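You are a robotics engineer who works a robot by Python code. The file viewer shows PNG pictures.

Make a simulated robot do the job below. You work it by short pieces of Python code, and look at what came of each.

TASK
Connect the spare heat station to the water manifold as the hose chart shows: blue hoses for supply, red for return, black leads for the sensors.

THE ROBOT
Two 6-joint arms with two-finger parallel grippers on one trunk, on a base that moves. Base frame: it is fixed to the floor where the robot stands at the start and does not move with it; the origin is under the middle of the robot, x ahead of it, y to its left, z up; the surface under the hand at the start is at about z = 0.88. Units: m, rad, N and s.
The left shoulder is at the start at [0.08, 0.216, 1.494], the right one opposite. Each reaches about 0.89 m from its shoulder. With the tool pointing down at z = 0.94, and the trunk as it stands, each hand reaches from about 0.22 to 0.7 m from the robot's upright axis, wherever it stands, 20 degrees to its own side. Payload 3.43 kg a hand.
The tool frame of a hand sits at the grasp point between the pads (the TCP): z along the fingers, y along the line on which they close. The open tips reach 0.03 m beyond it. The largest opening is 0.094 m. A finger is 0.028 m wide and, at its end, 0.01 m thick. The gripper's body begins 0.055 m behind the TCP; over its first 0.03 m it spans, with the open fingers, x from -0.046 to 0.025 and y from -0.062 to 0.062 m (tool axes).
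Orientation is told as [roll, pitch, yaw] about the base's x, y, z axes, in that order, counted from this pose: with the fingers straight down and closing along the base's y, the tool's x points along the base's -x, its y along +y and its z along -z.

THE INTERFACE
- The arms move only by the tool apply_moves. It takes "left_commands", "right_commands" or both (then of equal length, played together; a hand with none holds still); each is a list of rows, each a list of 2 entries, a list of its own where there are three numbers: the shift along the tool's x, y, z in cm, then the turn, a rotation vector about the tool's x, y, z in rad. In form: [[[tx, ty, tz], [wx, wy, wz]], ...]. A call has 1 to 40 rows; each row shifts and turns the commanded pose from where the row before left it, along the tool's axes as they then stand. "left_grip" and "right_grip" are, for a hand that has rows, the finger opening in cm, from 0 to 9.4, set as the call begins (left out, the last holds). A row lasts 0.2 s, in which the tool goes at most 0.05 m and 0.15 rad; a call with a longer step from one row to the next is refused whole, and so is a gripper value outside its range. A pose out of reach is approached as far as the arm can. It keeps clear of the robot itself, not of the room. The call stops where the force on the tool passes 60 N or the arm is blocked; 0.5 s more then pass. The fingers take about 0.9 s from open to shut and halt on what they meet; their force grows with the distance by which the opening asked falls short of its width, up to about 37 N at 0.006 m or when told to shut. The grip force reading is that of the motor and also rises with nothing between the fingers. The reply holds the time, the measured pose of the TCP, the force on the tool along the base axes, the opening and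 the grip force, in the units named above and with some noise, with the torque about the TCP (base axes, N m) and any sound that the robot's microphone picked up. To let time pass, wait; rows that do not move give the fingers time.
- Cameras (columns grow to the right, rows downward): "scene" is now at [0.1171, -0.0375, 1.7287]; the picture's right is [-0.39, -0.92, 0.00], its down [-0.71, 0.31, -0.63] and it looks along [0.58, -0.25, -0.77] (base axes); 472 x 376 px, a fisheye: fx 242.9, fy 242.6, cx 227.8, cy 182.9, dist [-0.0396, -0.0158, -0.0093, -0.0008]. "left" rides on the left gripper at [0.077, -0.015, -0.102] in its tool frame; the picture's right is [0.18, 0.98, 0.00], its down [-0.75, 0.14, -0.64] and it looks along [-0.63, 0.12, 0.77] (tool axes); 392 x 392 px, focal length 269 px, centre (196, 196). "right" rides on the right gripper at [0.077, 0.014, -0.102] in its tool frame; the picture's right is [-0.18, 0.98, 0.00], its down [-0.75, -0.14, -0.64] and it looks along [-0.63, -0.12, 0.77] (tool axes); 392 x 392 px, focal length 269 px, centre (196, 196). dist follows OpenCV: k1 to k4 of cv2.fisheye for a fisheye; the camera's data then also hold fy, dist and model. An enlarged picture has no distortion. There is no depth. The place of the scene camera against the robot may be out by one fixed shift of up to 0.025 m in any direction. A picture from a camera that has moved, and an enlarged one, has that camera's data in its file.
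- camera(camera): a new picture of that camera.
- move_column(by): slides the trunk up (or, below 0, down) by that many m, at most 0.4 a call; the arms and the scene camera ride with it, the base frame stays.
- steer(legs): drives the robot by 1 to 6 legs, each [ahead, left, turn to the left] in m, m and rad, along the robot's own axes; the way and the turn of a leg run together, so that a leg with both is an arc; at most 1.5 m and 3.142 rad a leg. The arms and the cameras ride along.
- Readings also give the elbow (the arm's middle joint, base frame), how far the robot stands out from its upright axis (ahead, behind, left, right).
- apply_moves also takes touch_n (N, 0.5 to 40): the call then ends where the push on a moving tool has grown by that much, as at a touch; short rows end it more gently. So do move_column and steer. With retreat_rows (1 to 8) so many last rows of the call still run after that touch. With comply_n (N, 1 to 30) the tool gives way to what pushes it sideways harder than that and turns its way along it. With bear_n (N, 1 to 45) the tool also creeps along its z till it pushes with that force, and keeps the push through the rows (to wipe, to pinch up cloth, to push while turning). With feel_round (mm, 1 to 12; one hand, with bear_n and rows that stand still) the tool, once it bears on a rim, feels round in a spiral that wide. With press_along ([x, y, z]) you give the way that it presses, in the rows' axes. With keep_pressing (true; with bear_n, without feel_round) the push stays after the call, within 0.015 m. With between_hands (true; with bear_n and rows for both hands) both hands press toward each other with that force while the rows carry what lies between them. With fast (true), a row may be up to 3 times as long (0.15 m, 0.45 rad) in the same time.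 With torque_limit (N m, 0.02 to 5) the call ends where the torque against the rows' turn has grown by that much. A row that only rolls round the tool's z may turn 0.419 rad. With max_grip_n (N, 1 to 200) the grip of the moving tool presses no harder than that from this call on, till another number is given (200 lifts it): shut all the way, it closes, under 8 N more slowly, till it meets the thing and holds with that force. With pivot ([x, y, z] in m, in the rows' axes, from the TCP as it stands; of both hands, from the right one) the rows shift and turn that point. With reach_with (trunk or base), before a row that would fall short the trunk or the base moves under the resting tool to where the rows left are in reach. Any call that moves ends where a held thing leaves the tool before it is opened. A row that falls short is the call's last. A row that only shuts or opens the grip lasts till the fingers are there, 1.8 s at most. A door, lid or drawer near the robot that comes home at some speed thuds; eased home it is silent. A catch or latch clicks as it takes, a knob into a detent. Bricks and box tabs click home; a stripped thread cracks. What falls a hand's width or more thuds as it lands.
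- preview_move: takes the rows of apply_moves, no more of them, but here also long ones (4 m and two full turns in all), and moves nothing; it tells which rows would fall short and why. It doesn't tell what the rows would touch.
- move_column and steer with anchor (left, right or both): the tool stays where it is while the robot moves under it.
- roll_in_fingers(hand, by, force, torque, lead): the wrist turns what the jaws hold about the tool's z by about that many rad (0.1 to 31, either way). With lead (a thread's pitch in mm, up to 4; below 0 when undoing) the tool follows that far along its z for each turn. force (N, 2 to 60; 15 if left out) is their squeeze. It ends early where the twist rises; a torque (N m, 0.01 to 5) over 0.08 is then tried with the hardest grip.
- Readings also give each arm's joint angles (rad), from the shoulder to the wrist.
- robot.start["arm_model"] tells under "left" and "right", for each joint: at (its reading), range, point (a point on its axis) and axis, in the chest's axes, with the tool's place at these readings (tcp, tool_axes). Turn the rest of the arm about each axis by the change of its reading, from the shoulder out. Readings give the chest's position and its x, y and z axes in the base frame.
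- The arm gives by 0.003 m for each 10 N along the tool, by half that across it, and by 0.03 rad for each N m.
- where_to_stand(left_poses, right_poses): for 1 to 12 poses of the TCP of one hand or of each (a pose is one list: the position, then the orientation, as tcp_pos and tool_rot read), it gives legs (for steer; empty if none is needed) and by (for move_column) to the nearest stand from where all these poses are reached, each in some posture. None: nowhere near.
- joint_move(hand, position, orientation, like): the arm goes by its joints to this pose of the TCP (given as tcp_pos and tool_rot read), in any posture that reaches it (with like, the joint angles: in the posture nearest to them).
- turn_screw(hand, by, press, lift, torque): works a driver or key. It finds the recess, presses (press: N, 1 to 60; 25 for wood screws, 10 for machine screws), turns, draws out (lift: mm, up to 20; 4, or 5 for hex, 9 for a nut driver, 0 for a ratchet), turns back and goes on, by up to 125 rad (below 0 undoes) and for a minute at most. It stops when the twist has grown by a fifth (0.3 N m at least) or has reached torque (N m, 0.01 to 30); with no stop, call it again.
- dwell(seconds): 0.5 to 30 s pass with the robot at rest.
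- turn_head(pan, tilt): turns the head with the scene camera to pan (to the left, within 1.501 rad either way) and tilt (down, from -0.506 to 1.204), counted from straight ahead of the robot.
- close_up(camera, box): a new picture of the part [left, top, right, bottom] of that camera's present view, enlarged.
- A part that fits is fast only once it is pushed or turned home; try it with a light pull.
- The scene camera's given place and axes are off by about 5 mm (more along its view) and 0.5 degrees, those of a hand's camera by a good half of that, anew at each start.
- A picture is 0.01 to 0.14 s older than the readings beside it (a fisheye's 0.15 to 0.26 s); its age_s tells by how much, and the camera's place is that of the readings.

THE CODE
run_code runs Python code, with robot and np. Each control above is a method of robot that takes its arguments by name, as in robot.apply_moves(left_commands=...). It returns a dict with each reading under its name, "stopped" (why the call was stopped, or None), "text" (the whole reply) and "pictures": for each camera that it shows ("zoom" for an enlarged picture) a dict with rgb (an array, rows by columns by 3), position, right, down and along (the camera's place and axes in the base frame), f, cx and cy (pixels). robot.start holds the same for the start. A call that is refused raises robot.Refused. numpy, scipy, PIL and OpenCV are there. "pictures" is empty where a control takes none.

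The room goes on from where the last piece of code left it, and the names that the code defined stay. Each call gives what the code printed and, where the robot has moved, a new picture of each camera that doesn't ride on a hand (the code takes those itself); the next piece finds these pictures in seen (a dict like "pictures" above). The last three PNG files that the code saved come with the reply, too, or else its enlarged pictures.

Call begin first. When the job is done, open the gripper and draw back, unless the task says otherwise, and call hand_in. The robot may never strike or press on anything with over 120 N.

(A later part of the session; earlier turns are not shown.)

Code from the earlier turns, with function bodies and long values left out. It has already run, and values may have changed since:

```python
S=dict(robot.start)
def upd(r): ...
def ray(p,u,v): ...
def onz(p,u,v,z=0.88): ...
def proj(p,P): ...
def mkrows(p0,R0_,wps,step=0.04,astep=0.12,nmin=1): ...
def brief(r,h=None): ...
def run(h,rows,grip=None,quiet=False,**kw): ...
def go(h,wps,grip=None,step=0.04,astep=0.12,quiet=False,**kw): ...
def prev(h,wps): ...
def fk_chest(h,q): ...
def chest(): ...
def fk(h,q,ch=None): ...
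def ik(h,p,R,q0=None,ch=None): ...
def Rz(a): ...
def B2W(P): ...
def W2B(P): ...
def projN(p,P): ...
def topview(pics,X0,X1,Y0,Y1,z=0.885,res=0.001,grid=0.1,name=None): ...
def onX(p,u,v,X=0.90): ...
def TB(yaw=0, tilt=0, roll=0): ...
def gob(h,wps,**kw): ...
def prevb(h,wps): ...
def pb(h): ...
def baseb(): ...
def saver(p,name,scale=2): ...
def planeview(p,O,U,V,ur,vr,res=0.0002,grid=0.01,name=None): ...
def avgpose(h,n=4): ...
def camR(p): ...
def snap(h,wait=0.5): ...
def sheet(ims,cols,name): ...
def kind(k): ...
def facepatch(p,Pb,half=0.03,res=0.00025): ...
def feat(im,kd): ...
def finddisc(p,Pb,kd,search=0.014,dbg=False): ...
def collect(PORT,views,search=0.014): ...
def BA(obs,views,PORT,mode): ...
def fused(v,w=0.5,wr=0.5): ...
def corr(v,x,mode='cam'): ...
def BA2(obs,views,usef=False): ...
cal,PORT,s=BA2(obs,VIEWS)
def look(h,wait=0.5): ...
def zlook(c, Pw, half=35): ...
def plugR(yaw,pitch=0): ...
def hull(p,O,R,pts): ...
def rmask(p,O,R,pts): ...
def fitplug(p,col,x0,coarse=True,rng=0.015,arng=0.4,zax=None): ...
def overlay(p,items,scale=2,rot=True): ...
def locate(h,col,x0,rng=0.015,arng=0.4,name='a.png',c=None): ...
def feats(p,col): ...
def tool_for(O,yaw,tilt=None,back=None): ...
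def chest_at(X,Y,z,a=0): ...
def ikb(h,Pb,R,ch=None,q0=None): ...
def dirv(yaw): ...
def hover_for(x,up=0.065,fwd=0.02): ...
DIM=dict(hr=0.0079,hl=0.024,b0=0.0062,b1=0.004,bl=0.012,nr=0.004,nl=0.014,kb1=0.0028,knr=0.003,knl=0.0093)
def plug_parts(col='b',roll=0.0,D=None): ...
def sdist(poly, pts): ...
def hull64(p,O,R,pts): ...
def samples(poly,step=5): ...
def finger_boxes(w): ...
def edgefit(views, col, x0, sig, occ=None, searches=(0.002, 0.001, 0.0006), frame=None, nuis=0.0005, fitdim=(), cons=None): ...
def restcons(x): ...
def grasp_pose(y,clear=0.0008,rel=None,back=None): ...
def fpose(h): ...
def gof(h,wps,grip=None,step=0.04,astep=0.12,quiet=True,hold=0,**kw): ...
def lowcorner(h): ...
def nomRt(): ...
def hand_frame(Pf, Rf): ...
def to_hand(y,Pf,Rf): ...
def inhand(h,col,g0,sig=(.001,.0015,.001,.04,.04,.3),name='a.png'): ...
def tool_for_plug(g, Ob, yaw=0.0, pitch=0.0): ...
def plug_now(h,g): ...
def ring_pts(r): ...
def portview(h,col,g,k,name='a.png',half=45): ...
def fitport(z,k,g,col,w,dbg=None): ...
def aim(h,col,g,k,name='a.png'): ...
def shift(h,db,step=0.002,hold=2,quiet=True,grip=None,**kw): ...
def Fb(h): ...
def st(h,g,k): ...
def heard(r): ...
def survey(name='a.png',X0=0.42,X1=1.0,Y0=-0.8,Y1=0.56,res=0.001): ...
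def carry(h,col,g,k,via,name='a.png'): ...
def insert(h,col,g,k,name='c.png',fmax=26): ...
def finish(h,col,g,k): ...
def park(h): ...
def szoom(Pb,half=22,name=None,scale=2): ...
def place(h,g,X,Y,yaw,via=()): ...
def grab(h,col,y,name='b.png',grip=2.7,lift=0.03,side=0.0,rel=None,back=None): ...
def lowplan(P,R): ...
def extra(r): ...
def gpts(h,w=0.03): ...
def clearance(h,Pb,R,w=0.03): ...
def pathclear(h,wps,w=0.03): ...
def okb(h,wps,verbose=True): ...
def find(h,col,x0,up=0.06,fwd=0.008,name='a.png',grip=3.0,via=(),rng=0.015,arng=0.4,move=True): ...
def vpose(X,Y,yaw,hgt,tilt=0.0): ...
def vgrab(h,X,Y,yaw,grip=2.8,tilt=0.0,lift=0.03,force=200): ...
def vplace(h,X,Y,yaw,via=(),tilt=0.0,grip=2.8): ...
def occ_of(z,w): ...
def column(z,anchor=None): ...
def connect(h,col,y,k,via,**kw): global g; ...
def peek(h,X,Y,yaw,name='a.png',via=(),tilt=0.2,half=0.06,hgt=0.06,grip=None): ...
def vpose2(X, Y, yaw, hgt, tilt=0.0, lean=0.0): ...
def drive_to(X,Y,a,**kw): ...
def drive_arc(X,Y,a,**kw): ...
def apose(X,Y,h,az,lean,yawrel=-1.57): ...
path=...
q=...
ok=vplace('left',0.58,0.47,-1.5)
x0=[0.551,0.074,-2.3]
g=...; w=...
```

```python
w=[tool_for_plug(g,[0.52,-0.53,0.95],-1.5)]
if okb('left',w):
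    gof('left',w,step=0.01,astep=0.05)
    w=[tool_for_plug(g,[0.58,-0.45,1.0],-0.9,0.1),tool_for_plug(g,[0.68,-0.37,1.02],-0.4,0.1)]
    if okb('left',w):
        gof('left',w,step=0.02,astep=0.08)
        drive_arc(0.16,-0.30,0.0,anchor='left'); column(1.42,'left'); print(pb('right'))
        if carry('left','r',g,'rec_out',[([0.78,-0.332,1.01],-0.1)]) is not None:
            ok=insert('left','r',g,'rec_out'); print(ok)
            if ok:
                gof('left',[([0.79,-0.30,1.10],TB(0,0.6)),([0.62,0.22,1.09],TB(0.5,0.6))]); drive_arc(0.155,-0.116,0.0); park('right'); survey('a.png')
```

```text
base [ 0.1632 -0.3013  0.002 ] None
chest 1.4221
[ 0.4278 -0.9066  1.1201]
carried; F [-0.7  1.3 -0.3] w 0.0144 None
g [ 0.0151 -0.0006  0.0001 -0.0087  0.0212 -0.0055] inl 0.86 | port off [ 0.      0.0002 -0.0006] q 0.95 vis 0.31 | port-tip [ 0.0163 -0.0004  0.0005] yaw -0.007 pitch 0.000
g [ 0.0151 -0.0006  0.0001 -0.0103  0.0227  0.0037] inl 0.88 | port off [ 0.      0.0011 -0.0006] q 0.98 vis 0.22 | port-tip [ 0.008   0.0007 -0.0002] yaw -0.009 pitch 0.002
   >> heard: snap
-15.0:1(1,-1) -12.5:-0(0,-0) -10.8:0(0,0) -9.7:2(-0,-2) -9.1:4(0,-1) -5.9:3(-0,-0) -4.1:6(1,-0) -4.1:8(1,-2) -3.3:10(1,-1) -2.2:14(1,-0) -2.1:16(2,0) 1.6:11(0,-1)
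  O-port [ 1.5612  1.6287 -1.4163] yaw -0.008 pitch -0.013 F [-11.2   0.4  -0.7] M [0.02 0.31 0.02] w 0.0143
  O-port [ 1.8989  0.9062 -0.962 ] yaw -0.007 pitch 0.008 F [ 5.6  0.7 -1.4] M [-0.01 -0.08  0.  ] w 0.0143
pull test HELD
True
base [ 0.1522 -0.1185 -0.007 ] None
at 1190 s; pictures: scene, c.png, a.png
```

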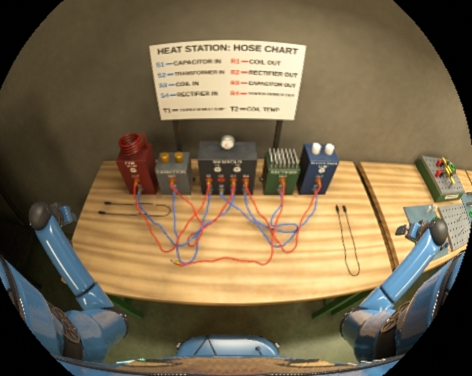

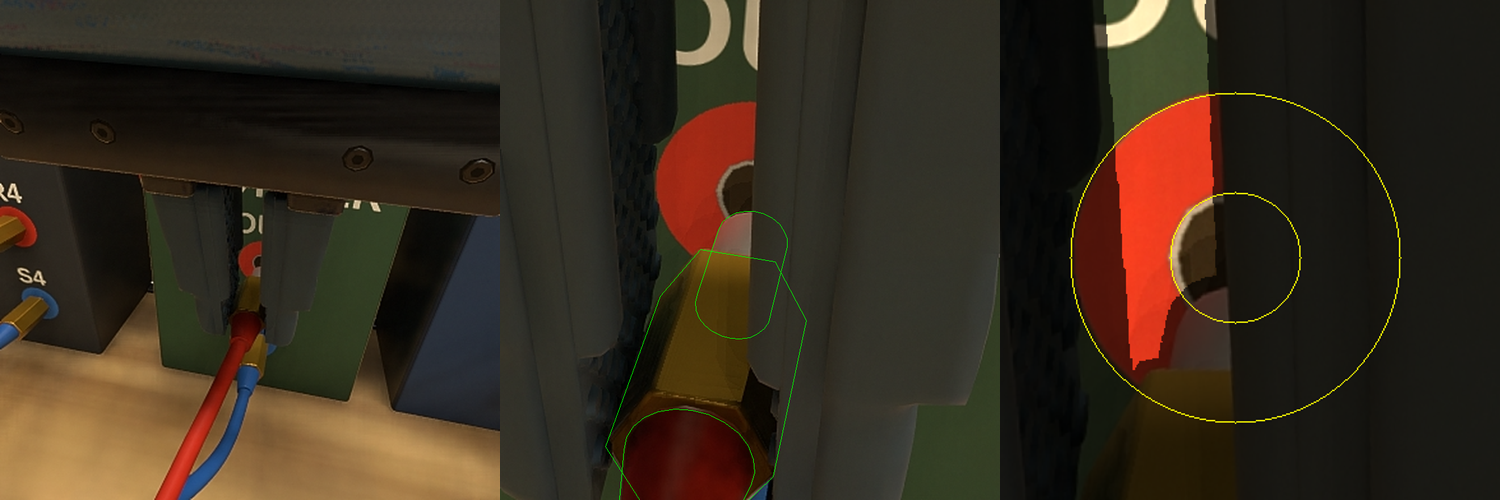

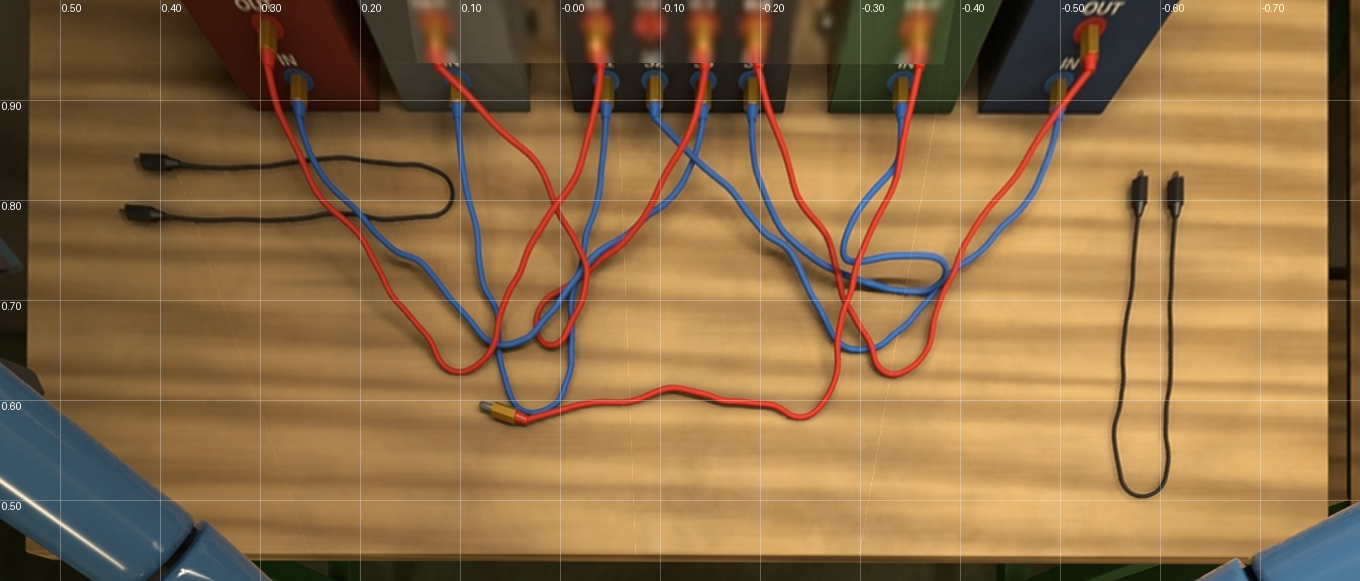

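```python
column(1.48)
c=peek('right',0.60,-0.05,1.65,via=[([0.58,-0.40,1.06],TB(0.6,0.45))],grip=6,half=0.06,hgt=0.07)
```

```text
chest 1.4783
at 1197 s; pictures: scene, a.png
```

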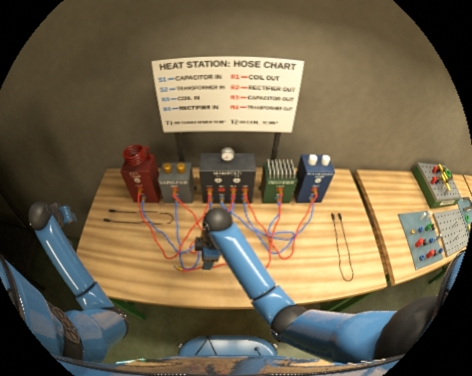

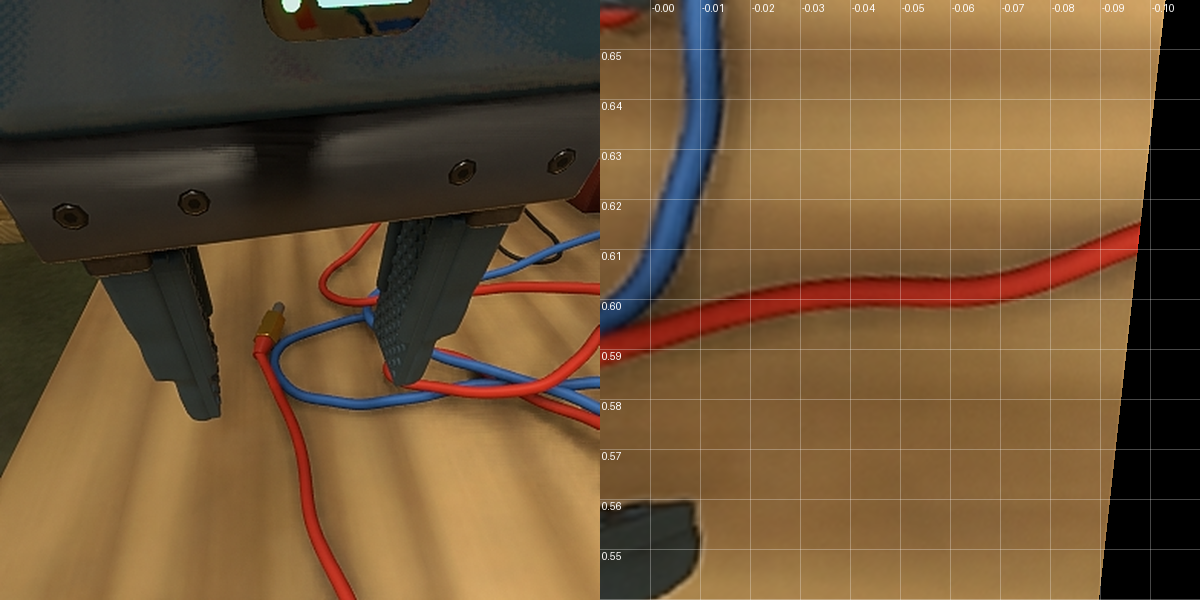

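```python
if vgrab('right',0.6015,-0.048,1.6,grip=2.2,force=12,lift=0.006,tilt=0.05):
    print(vplace('right',0.535,-0.10,1.55,via=[(0.56,-0.08,1.6,0.012)],tilt=0.05))
    c=peek('right',0.54,-0.02,1.4,hgt=0.07,tilt=0.3,half=0.07)
```

```text
low 0.0009
w 0.0055 12.8
True
at 1213 s; pictures: scene, a.png
```

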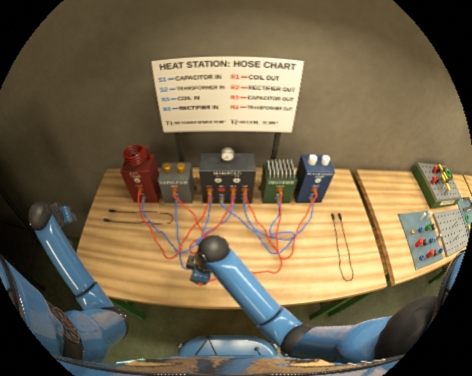

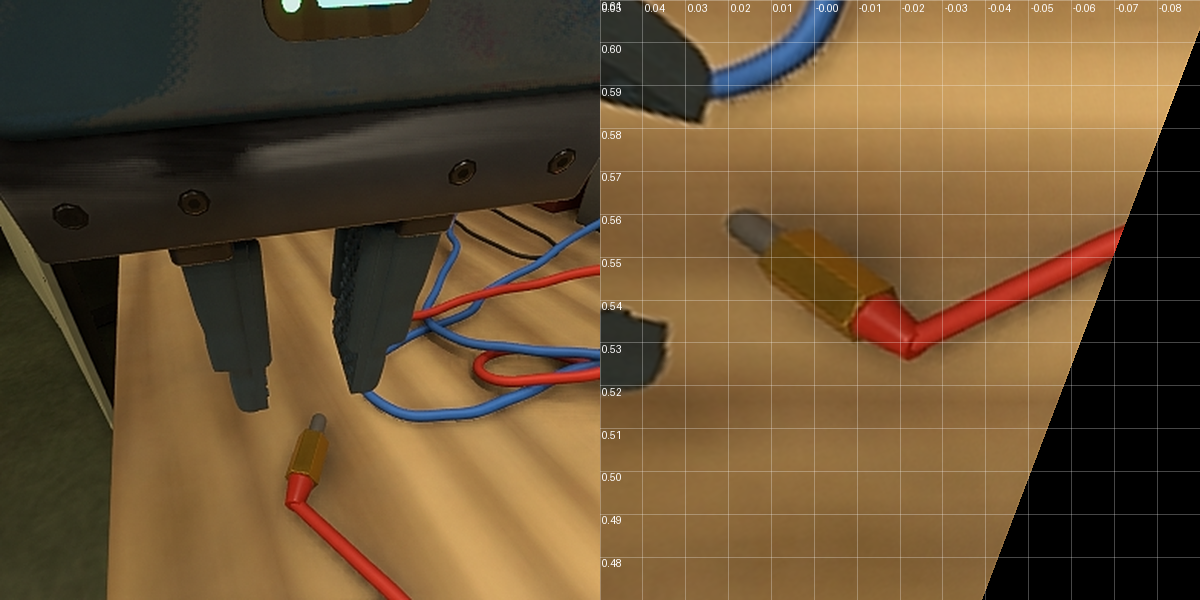

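```python
y=find('right','r',[0.549,0.006,0.95])
g=grab('right','r',y) if y is not None else None
if g is not None:
    w=[tool_for_plug(g,*v) for v in [([0.60,-0.04,0.98],0.6,0.05),([0.70,-0.09,1.02],0.2,0.05)]]
    if okb('right',w):
        gof('right',w,step=0.025,astep=0.1); column(1.41,'right')
        if carry('right','r',g,'R2',[([0.79,-0.096,1.005],0.0)]) is not None:
            ok=insert('right','r',g,'R2'); print(ok)
            if ok: gof('right',[([0.79,-0.13,1.10],TB(0,0.6))]); park('right'); survey('a.png')
```

```text
found [ 0.5511  0.0043  0.8853  0.9586 -0.0048  0.0087] inl 0.99 n 141 q 0.71 0.83
low 0.0006 touch [-0.9  0.6  0.4]
before closing [ 0.0149  0.001   0.0005 -0.0073  0.007  -0.0003] inl 0.93
in hand [ 0.0146 -0.001   0.0002  0.0059  0.0044  0.0174] 0.8113207547169812 53 w 0.0144
chest 1.4133
carried; F [-0.3  0.4 -0.3] w 0.0144 None
g [ 0.0146 -0.0011  0.0002  0.0056  0.0153  0.0226] inl 0.89 | port off [0.     0.0001 0.001 ] q 0.96 vis 0.29 | port-tip [0.0156 0.0002 0.0006] yaw 0.002 pitch 0.010
g [ 0.0145 -0.0011  0.0003  0.012   0.0248  0.0148] inl 0.80 | port off [ 0.     -0.0006  0.0004] q 0.97 vis 0.21 | port-tip [ 0.0083 -0.0005 -0.0001] yaw 0.008 pitch 0.020
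   >> heard: snap
-15.5:1(-0,-0) -13.8:0(-0,-0) -12.4:0(0,-1) -10.1:0(-1,-2) -9.0:4(-1,-2) -7.3:4(0,-3) -5.2:3(-0,-2) -3.6:6(0,-4) -4.3:9(-1,-2) -4.0:10(-1,-3) -1.8:14(-1,-4) 1.9:11(-0,-2)
  O-port [ 1.8814  0.0034 -0.5902] yaw 0.009 pitch 0.002 F [-11.5  -0.3  -2.4] M [0.03 0.31 0.01] w 0.0144
  O-port [ 1.3435 -0.1203 -1.022 ] yaw 0.008 pitch 0.018 F [ 3.7  0.6 -4.1] M [0.   0.06 0.03] w 0.0144
pull test HELD
True
at 1254 s; pictures: scene, b.png, c.png, a.png
```

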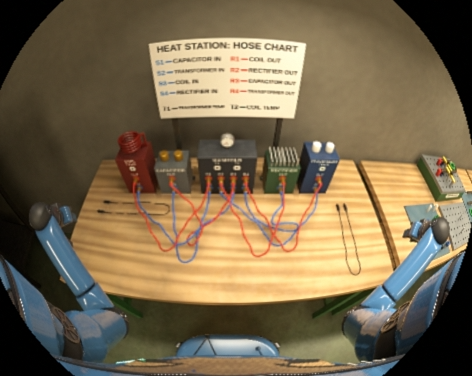

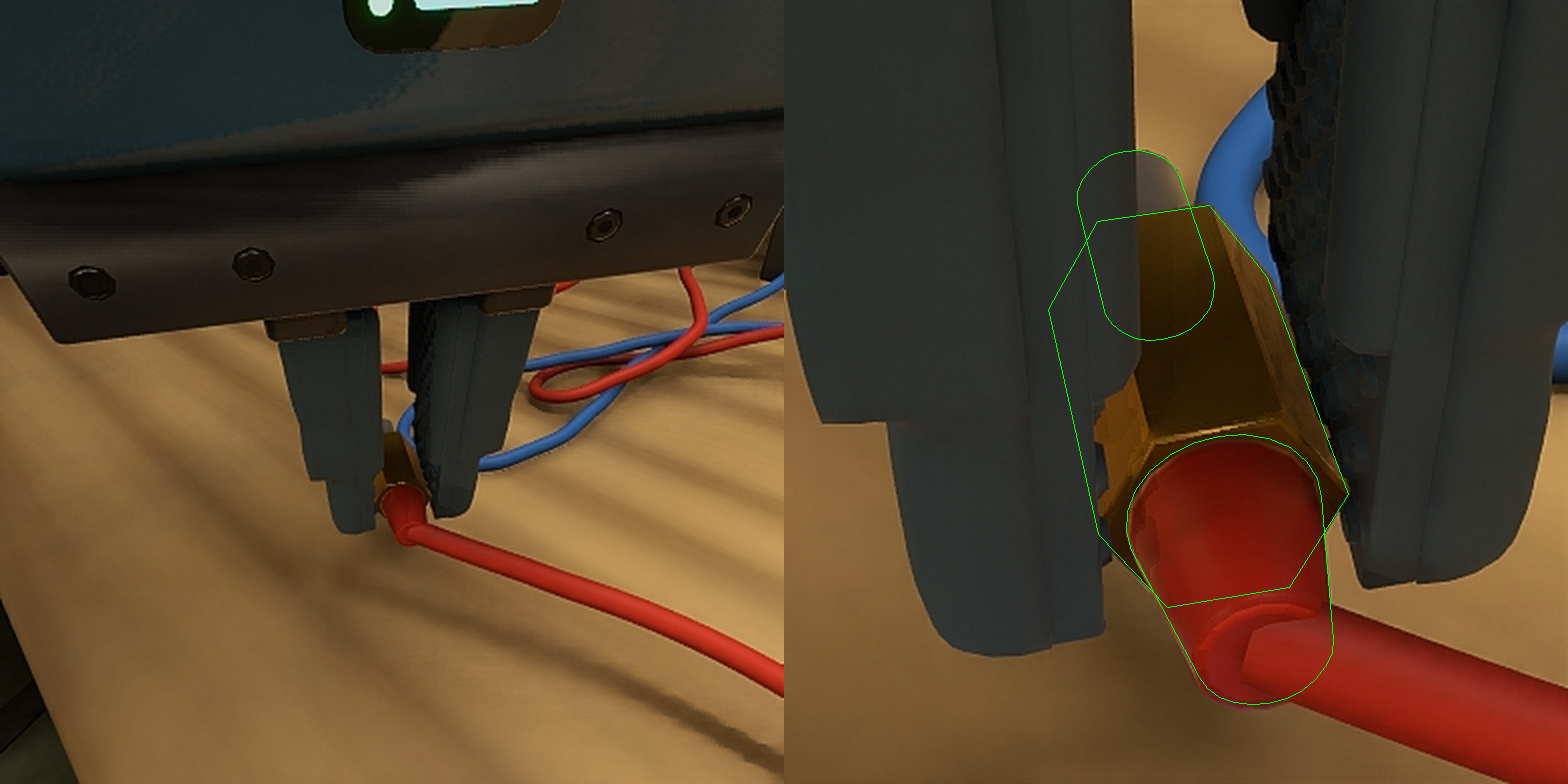

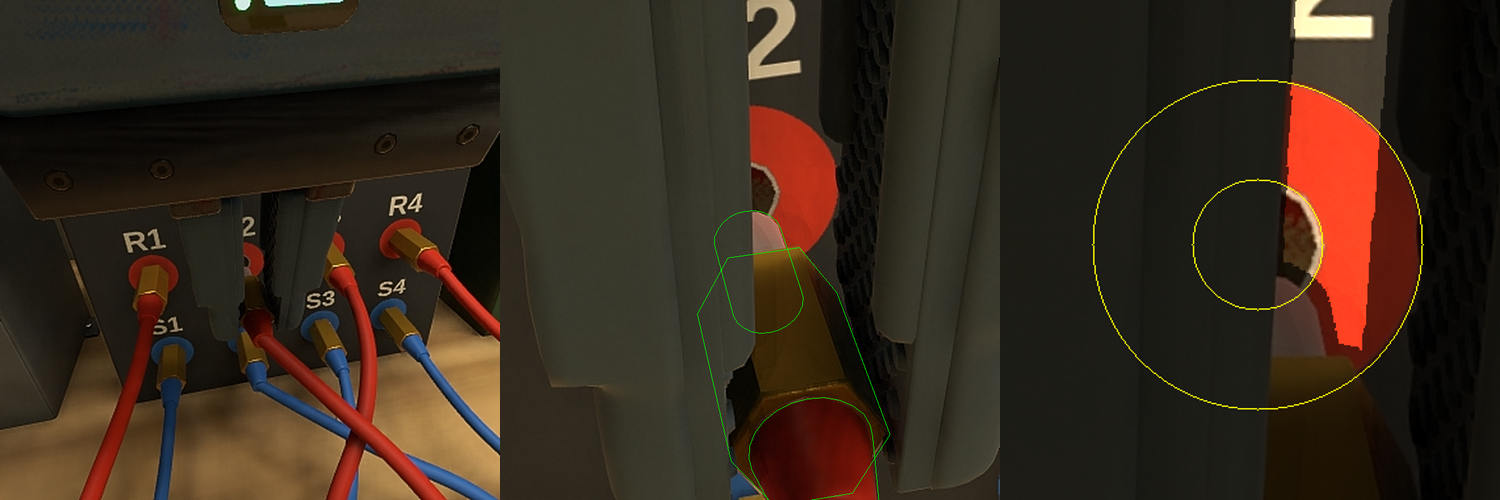

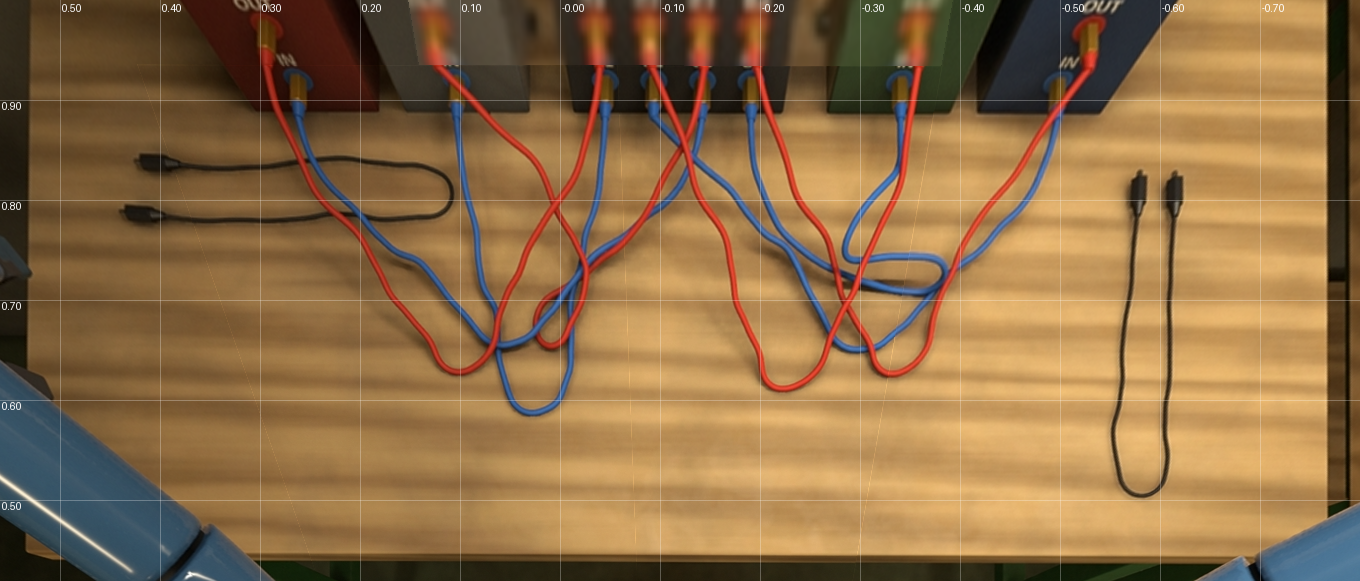

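```python
column(1.43)
y=find('right','k',[0.822,-0.578,0.0],via=[([0.68,-0.62,1.03],TB(-0.2,0.45))],rng=0.01)
g=grab('right','k',y,grip=2.5,side=0.001) if y is not None else None
if g is not None and place('right',g,0.54,-0.31,1.5,via=[([0.78,-0.55,0.96],0.2),([0.68,-0.45,0.96],0.7),([0.58,-0.35,0.935],1.25)]):
    y=find('right','k',[0.822,-0.613,0.0],via=[([0.62,-0.50,1.02],TB(0.5,0.45))],name='c.png')
```

```text
chest 1.4245
found [ 0.821  -0.5749  0.8856 -0.0429 -0.0237 -0.    ] inl 0.91 n 127 q 0.70 0.65
low 0.0014  [ 1.8 -2.3  3.5]
before closing [ 0.0157 -0.0031  0.0014 -0.0037  0.013  -0.0191] inl 0.81
in hand [ 0.0157 -0.0007  0.002   0.0118  0.0031 -0.0088] 0.6666666666666666 45 w 0.0146
   >> right hand out of reach, approached as far as the arm can: row 4 (row 4: joint 5 at its end (1 is at the shoul
found [ 0.8209 -0.61    0.8859  0.0022 -0.0166 -0.0032] inl 0.95 n 128 q 0.74 0.71
at 1277 s; pictures: scene, a.png, b.png, c.png
```

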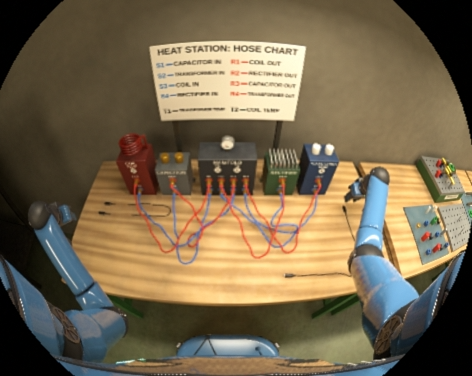

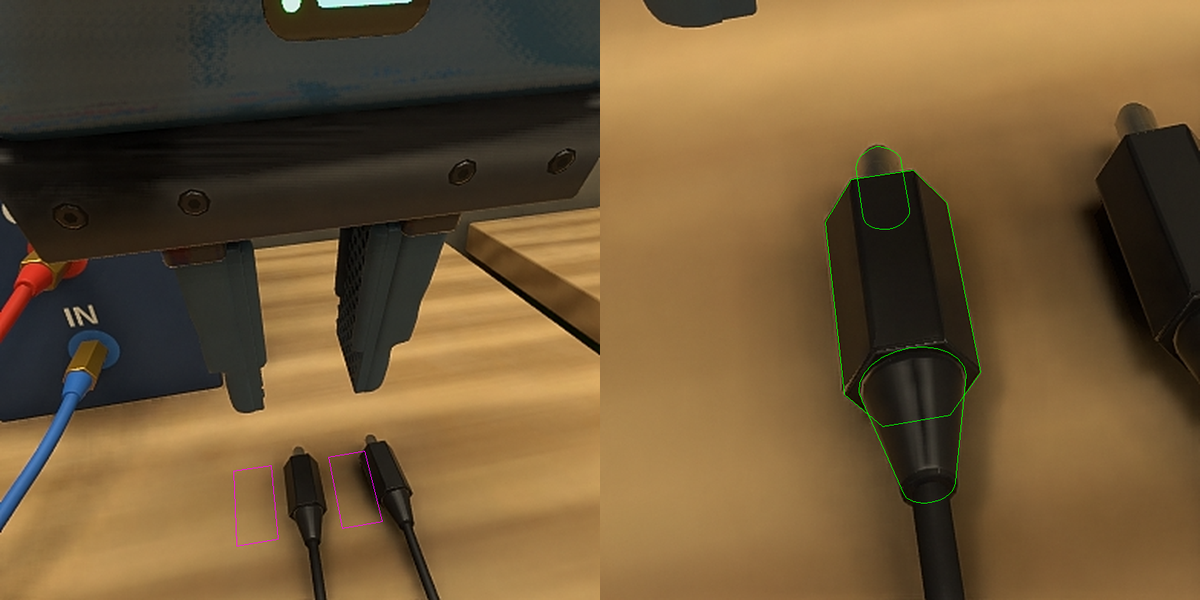

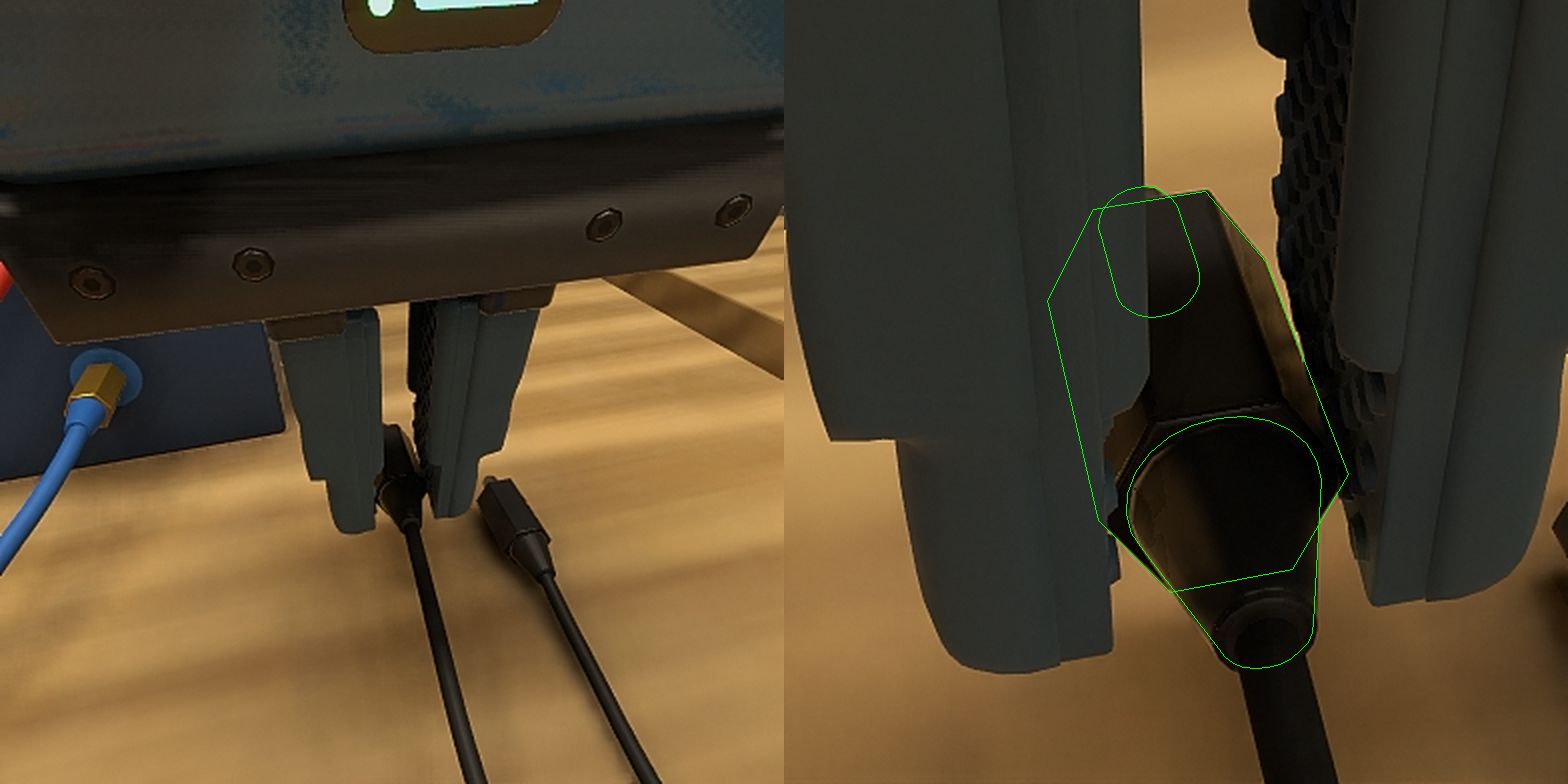

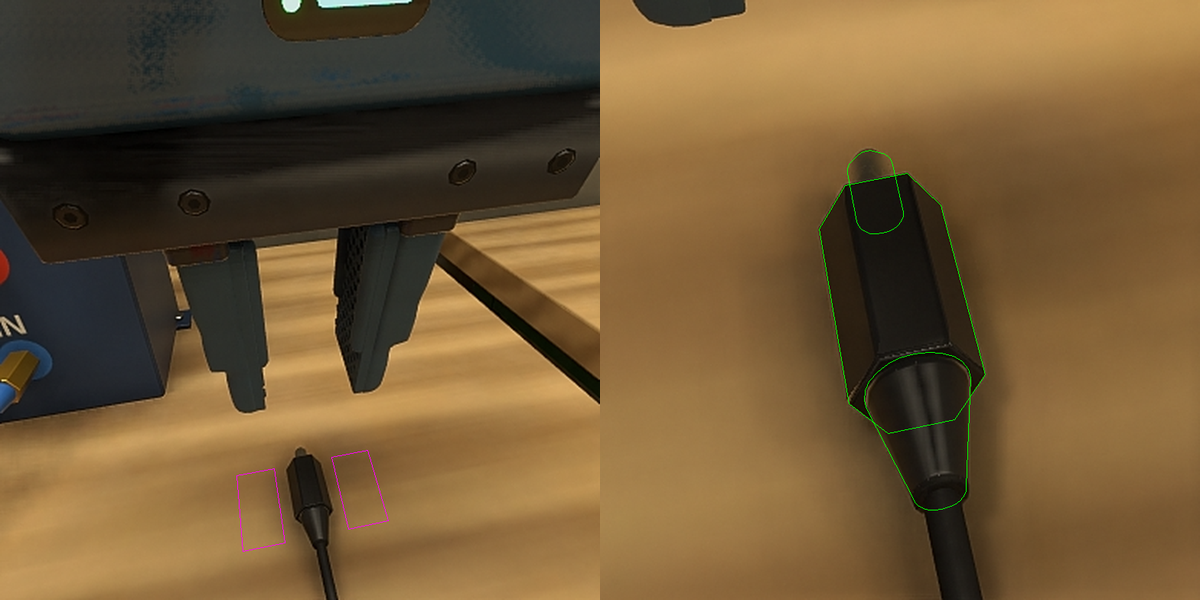

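```python
import inspect
print(y)
survey('a.png')
```

```text
[ 0.8209 -0.61    0.8859  0.0022 -0.0166 -0.0032]
at 1277 s; pictures: a.png
```

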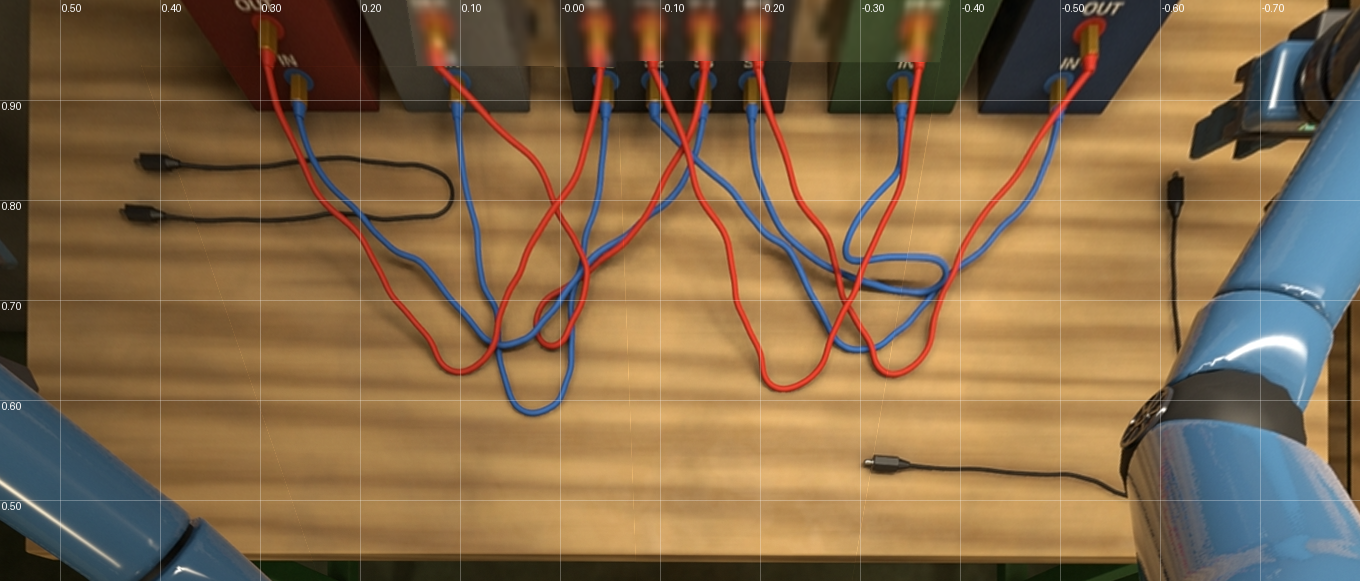

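```python
print(PORT['tr_t'],PORT['T1'],DIM)
g=grab('right','k',y)
print(g,S['right_width'])
```

```text
[ 0.8894 -0.4788  1.0293] [ 0.8901 -0.0838  1.0293] {'hr': 0.0078, 'hl': 0.0238, 'b0': 0.0061, 'b1': 0.004, 'bl': 0.012, 'nr': 0.004, 'nl': 0.0143, 'kb1': 0.0028, 'knr': 0.003, 'knl': 0.0093}
low 0.0011 touch [ 0.3 -0.   1.7]
before closing [ 0.014  -0.0008  0.0014 -0.0022  0.0027 -0.0285] inl 0.81
in hand [ 0.0148 -0.0007  0.0018  0.0085 -0.0102 -0.0196] 0.6888888888888889 45 w 0.0145
[ 0.0148 -0.0007  0.0018  0.0085 -0.0102 -0.0196] 0.0145
at 1286 s; pictures: scene, b.png
```

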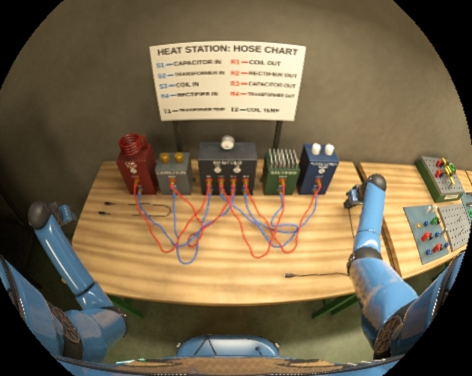

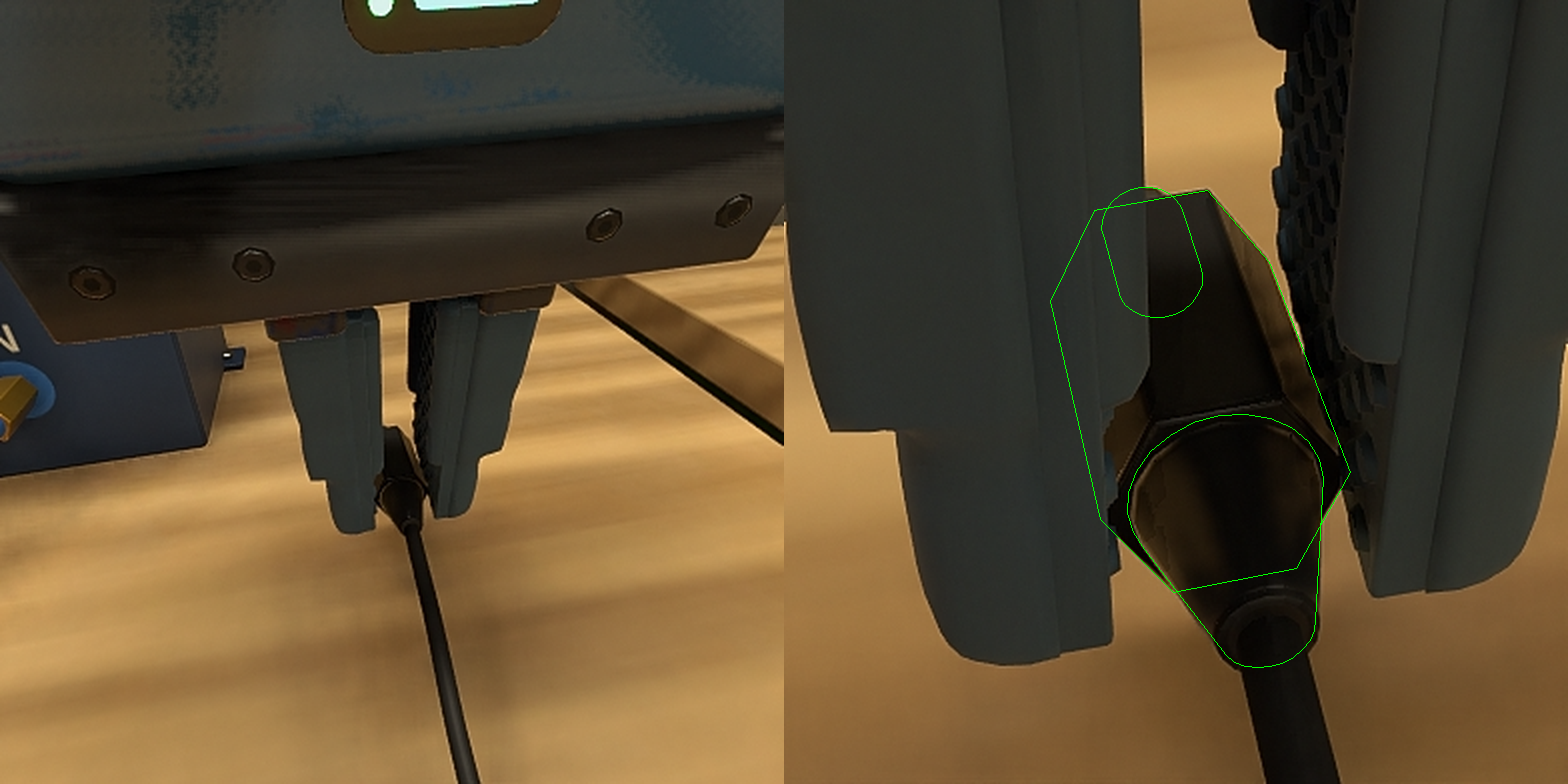

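```python
print({k:v for k,v in PORT.items() if k.startswith('tr')})
gg=carry('right','k',g,'tr_t',[([0.80,-0.60,1.0],0.1),([0.79,-0.58,1.05],0.1),([0.79,-0.49,1.055],0.05)])
if gg is not None:
    g1,err,c=aim('right','k',g,'tr_t','a.png')
```

```text
{'tr_in': array([ 0.8894, -0.4788,  0.9193]), 'tr_out': array([ 0.8894, -0.4788,  0.9743]), 'tr_t': array([ 0.8894, -0.4788,  1.0293])}
carried; F [ 0.2 -0.4  0.1] w 0.0145 None
g [ 0.0149 -0.0006  0.0019 -0.0084 -0.0113  0.0016] inl 0.74 | port off [0.     0.0004 0.0006] q 0.97 vis 0.28 | port-tip [0.0215 0.0006 0.0018] yaw -0.019 pitch 0.005
at 1290 s; pictures: scene, a.png
```

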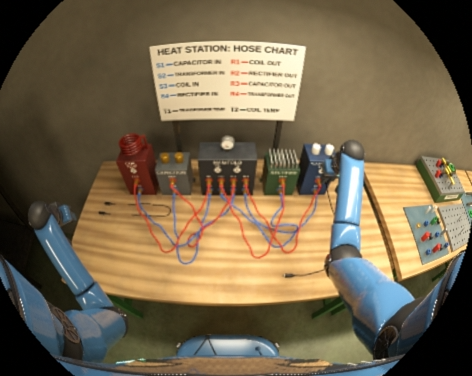

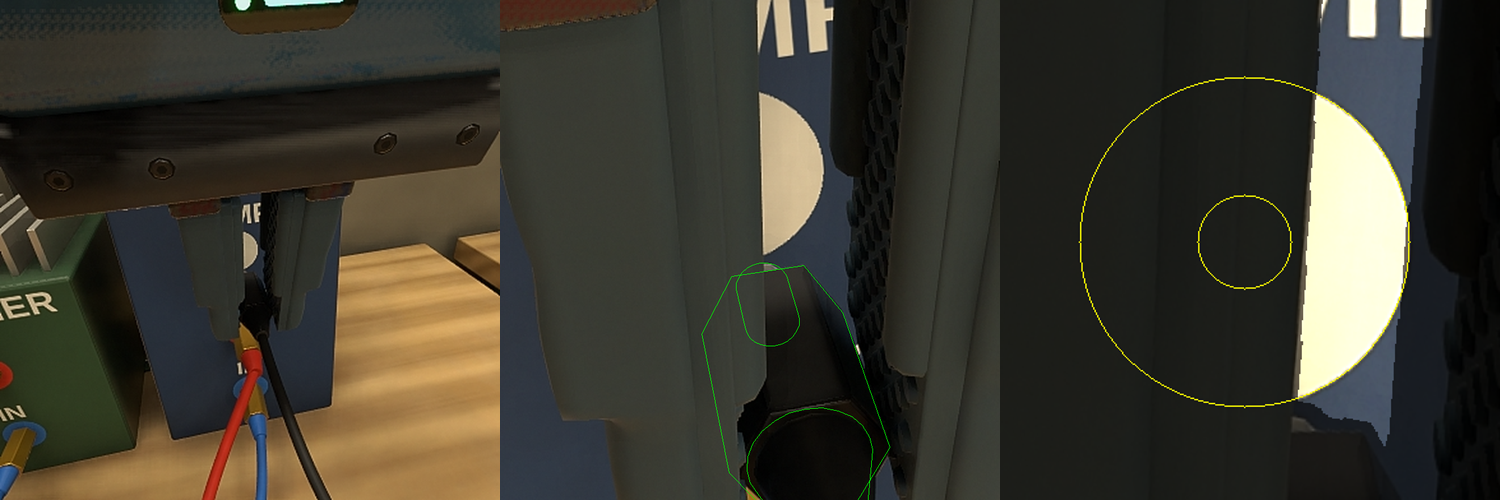

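```python
ok=insert('right','k',g1,'tr_t'); print(ok)
c=look('right'); saver(c,'b.png')
```

```text
g [ 0.0149 -0.0007  0.0019 -0.0123 -0.0106 -0.0048] inl 0.79 | port off [0.     0.0004 0.0006] q 0.97 vis 0.28 | port-tip [0.0216 0.0007 0.0018] yaw -0.023 pitch 0.006
g [ 0.0148 -0.0007  0.0019 -0.0115 -0.0106  0.0015] inl 0.60 | port off [ 0.     -0.0001  0.    ] q 0.97 vis 0.18 | port-tip [ 0.0081  0.001  -0.0003] yaw -0.022 pitch 0.006
   >> heard: snap
-9.5:1(-1,-0) -8.5:1(0,0) -7.9:3(0,-1) -7.0:5(1,-1) -6.5:7(0,-1) -3.7:9(1,-1) -2.2:8(-0,-2)
  O-port [-2.1818  0.1164  0.4495] yaw -0.023 pitch -0.005 F [-7.7 -0.5 -1.8] M [0.02 0.24 0.01] w 0.0145
  O-port [-1.6298  0.6193  0.7303] yaw -0.022 pitch 0.010 F [ 6.5 -0.4 -0.8] M [-0.01 -0.14  0.02] w 0.0145
pull test HELD
True
at 1308 s; pictures: scene, c.png, b.png
```

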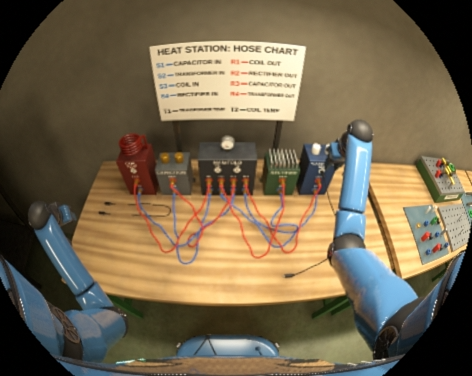

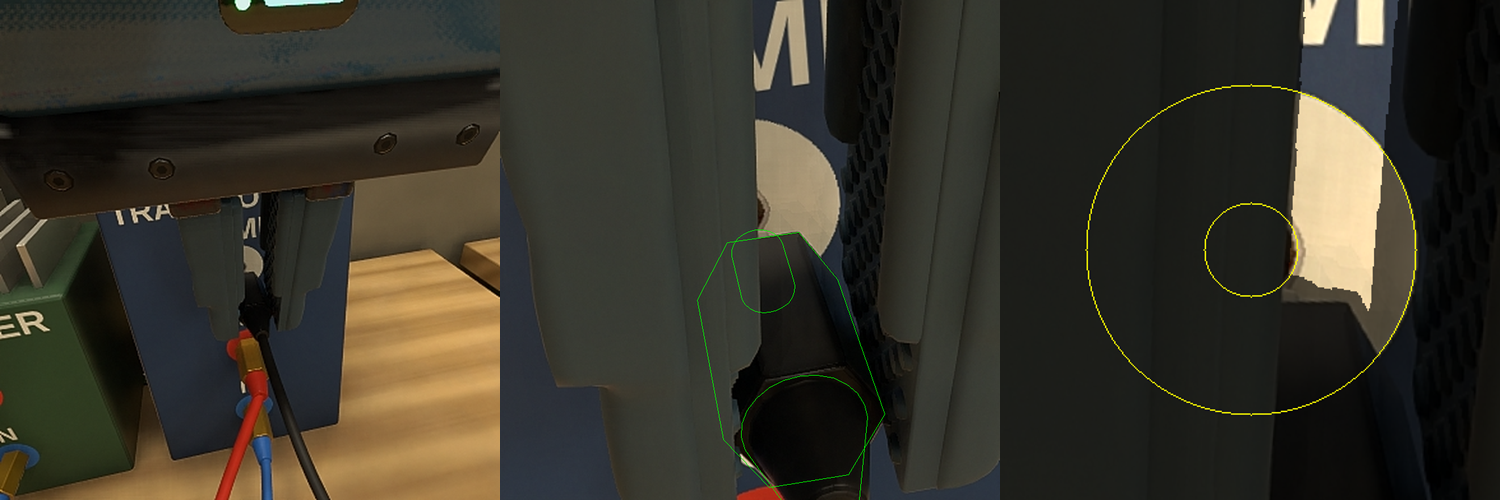

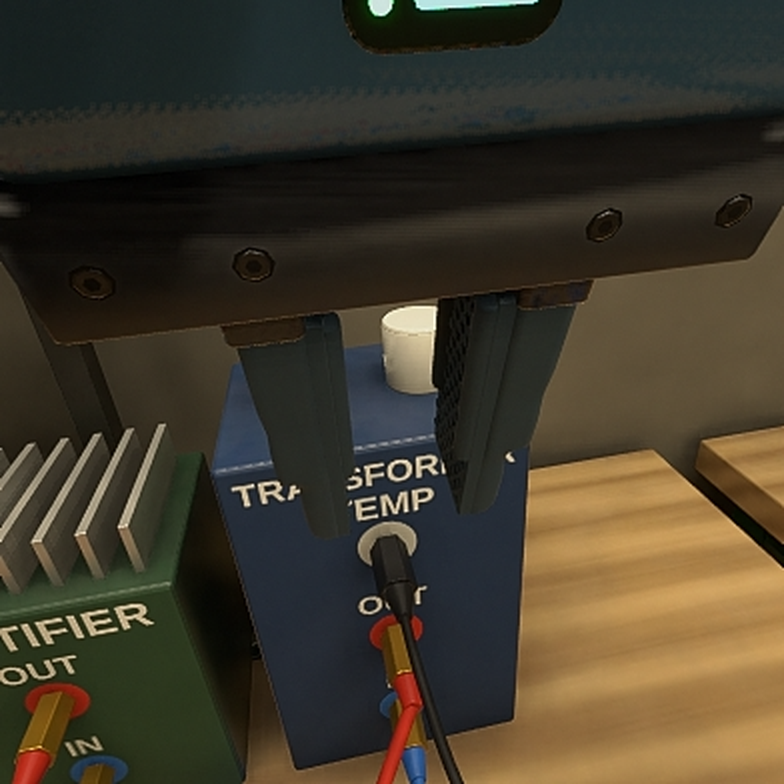

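```python
print(pb('right'))
shift('right',[-0.05,0,0.03],step=0.02)
park('right')
column(1.48)
survey('a.png')
szoom(PORT['tr_t']+[-0.01,0,-0.02],0.07,'b.png')
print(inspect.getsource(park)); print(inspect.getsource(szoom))
```

```text
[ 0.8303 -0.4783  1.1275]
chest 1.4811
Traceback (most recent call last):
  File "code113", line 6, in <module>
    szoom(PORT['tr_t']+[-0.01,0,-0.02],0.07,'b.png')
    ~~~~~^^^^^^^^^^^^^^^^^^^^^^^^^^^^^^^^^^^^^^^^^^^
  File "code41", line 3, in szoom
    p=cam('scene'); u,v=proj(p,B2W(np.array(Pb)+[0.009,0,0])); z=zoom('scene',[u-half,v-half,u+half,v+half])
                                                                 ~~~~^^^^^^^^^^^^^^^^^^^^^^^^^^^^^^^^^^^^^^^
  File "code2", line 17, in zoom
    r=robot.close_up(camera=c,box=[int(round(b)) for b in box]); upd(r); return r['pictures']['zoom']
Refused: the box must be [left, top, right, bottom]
at 1313 s; pictures: scene, a.png
```

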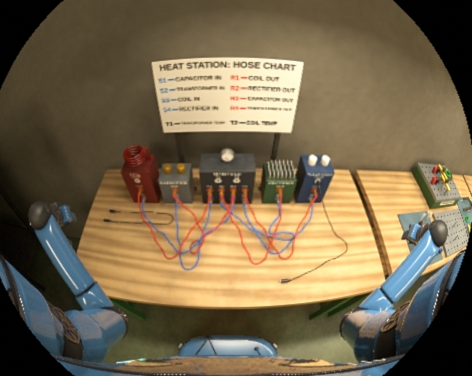

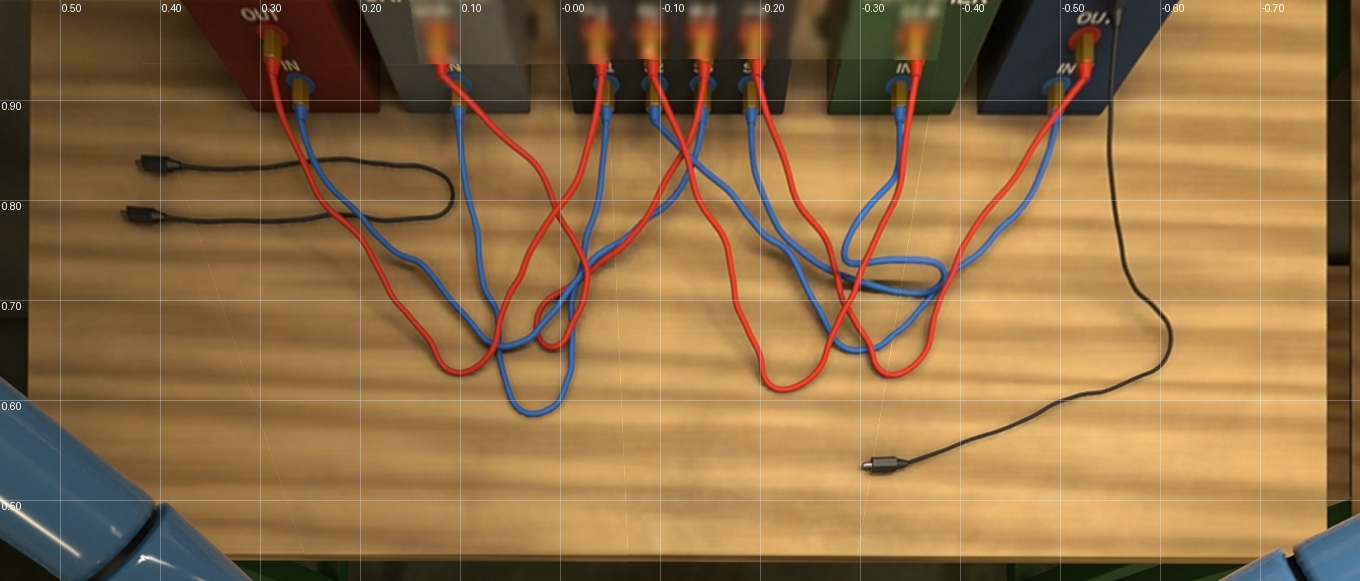

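```python
szoom(PORT['tr_t']+[-0.01,0,-0.02],25,'b.png')
print(pb('right'))
y=find('right','k',[0.536,-0.311,1.55],via=[([0.55,-0.42,1.06],TB(0.9,0.5))])
```

```text
[ 0.5377 -0.7275  1.1376]
found [ 0.5389 -0.3089  0.8862  1.6    -0.0273 -0.033 ] inl 0.94 n 122 q 0.69 0.66
at 1318 s; pictures: scene, b.png, a.png
```

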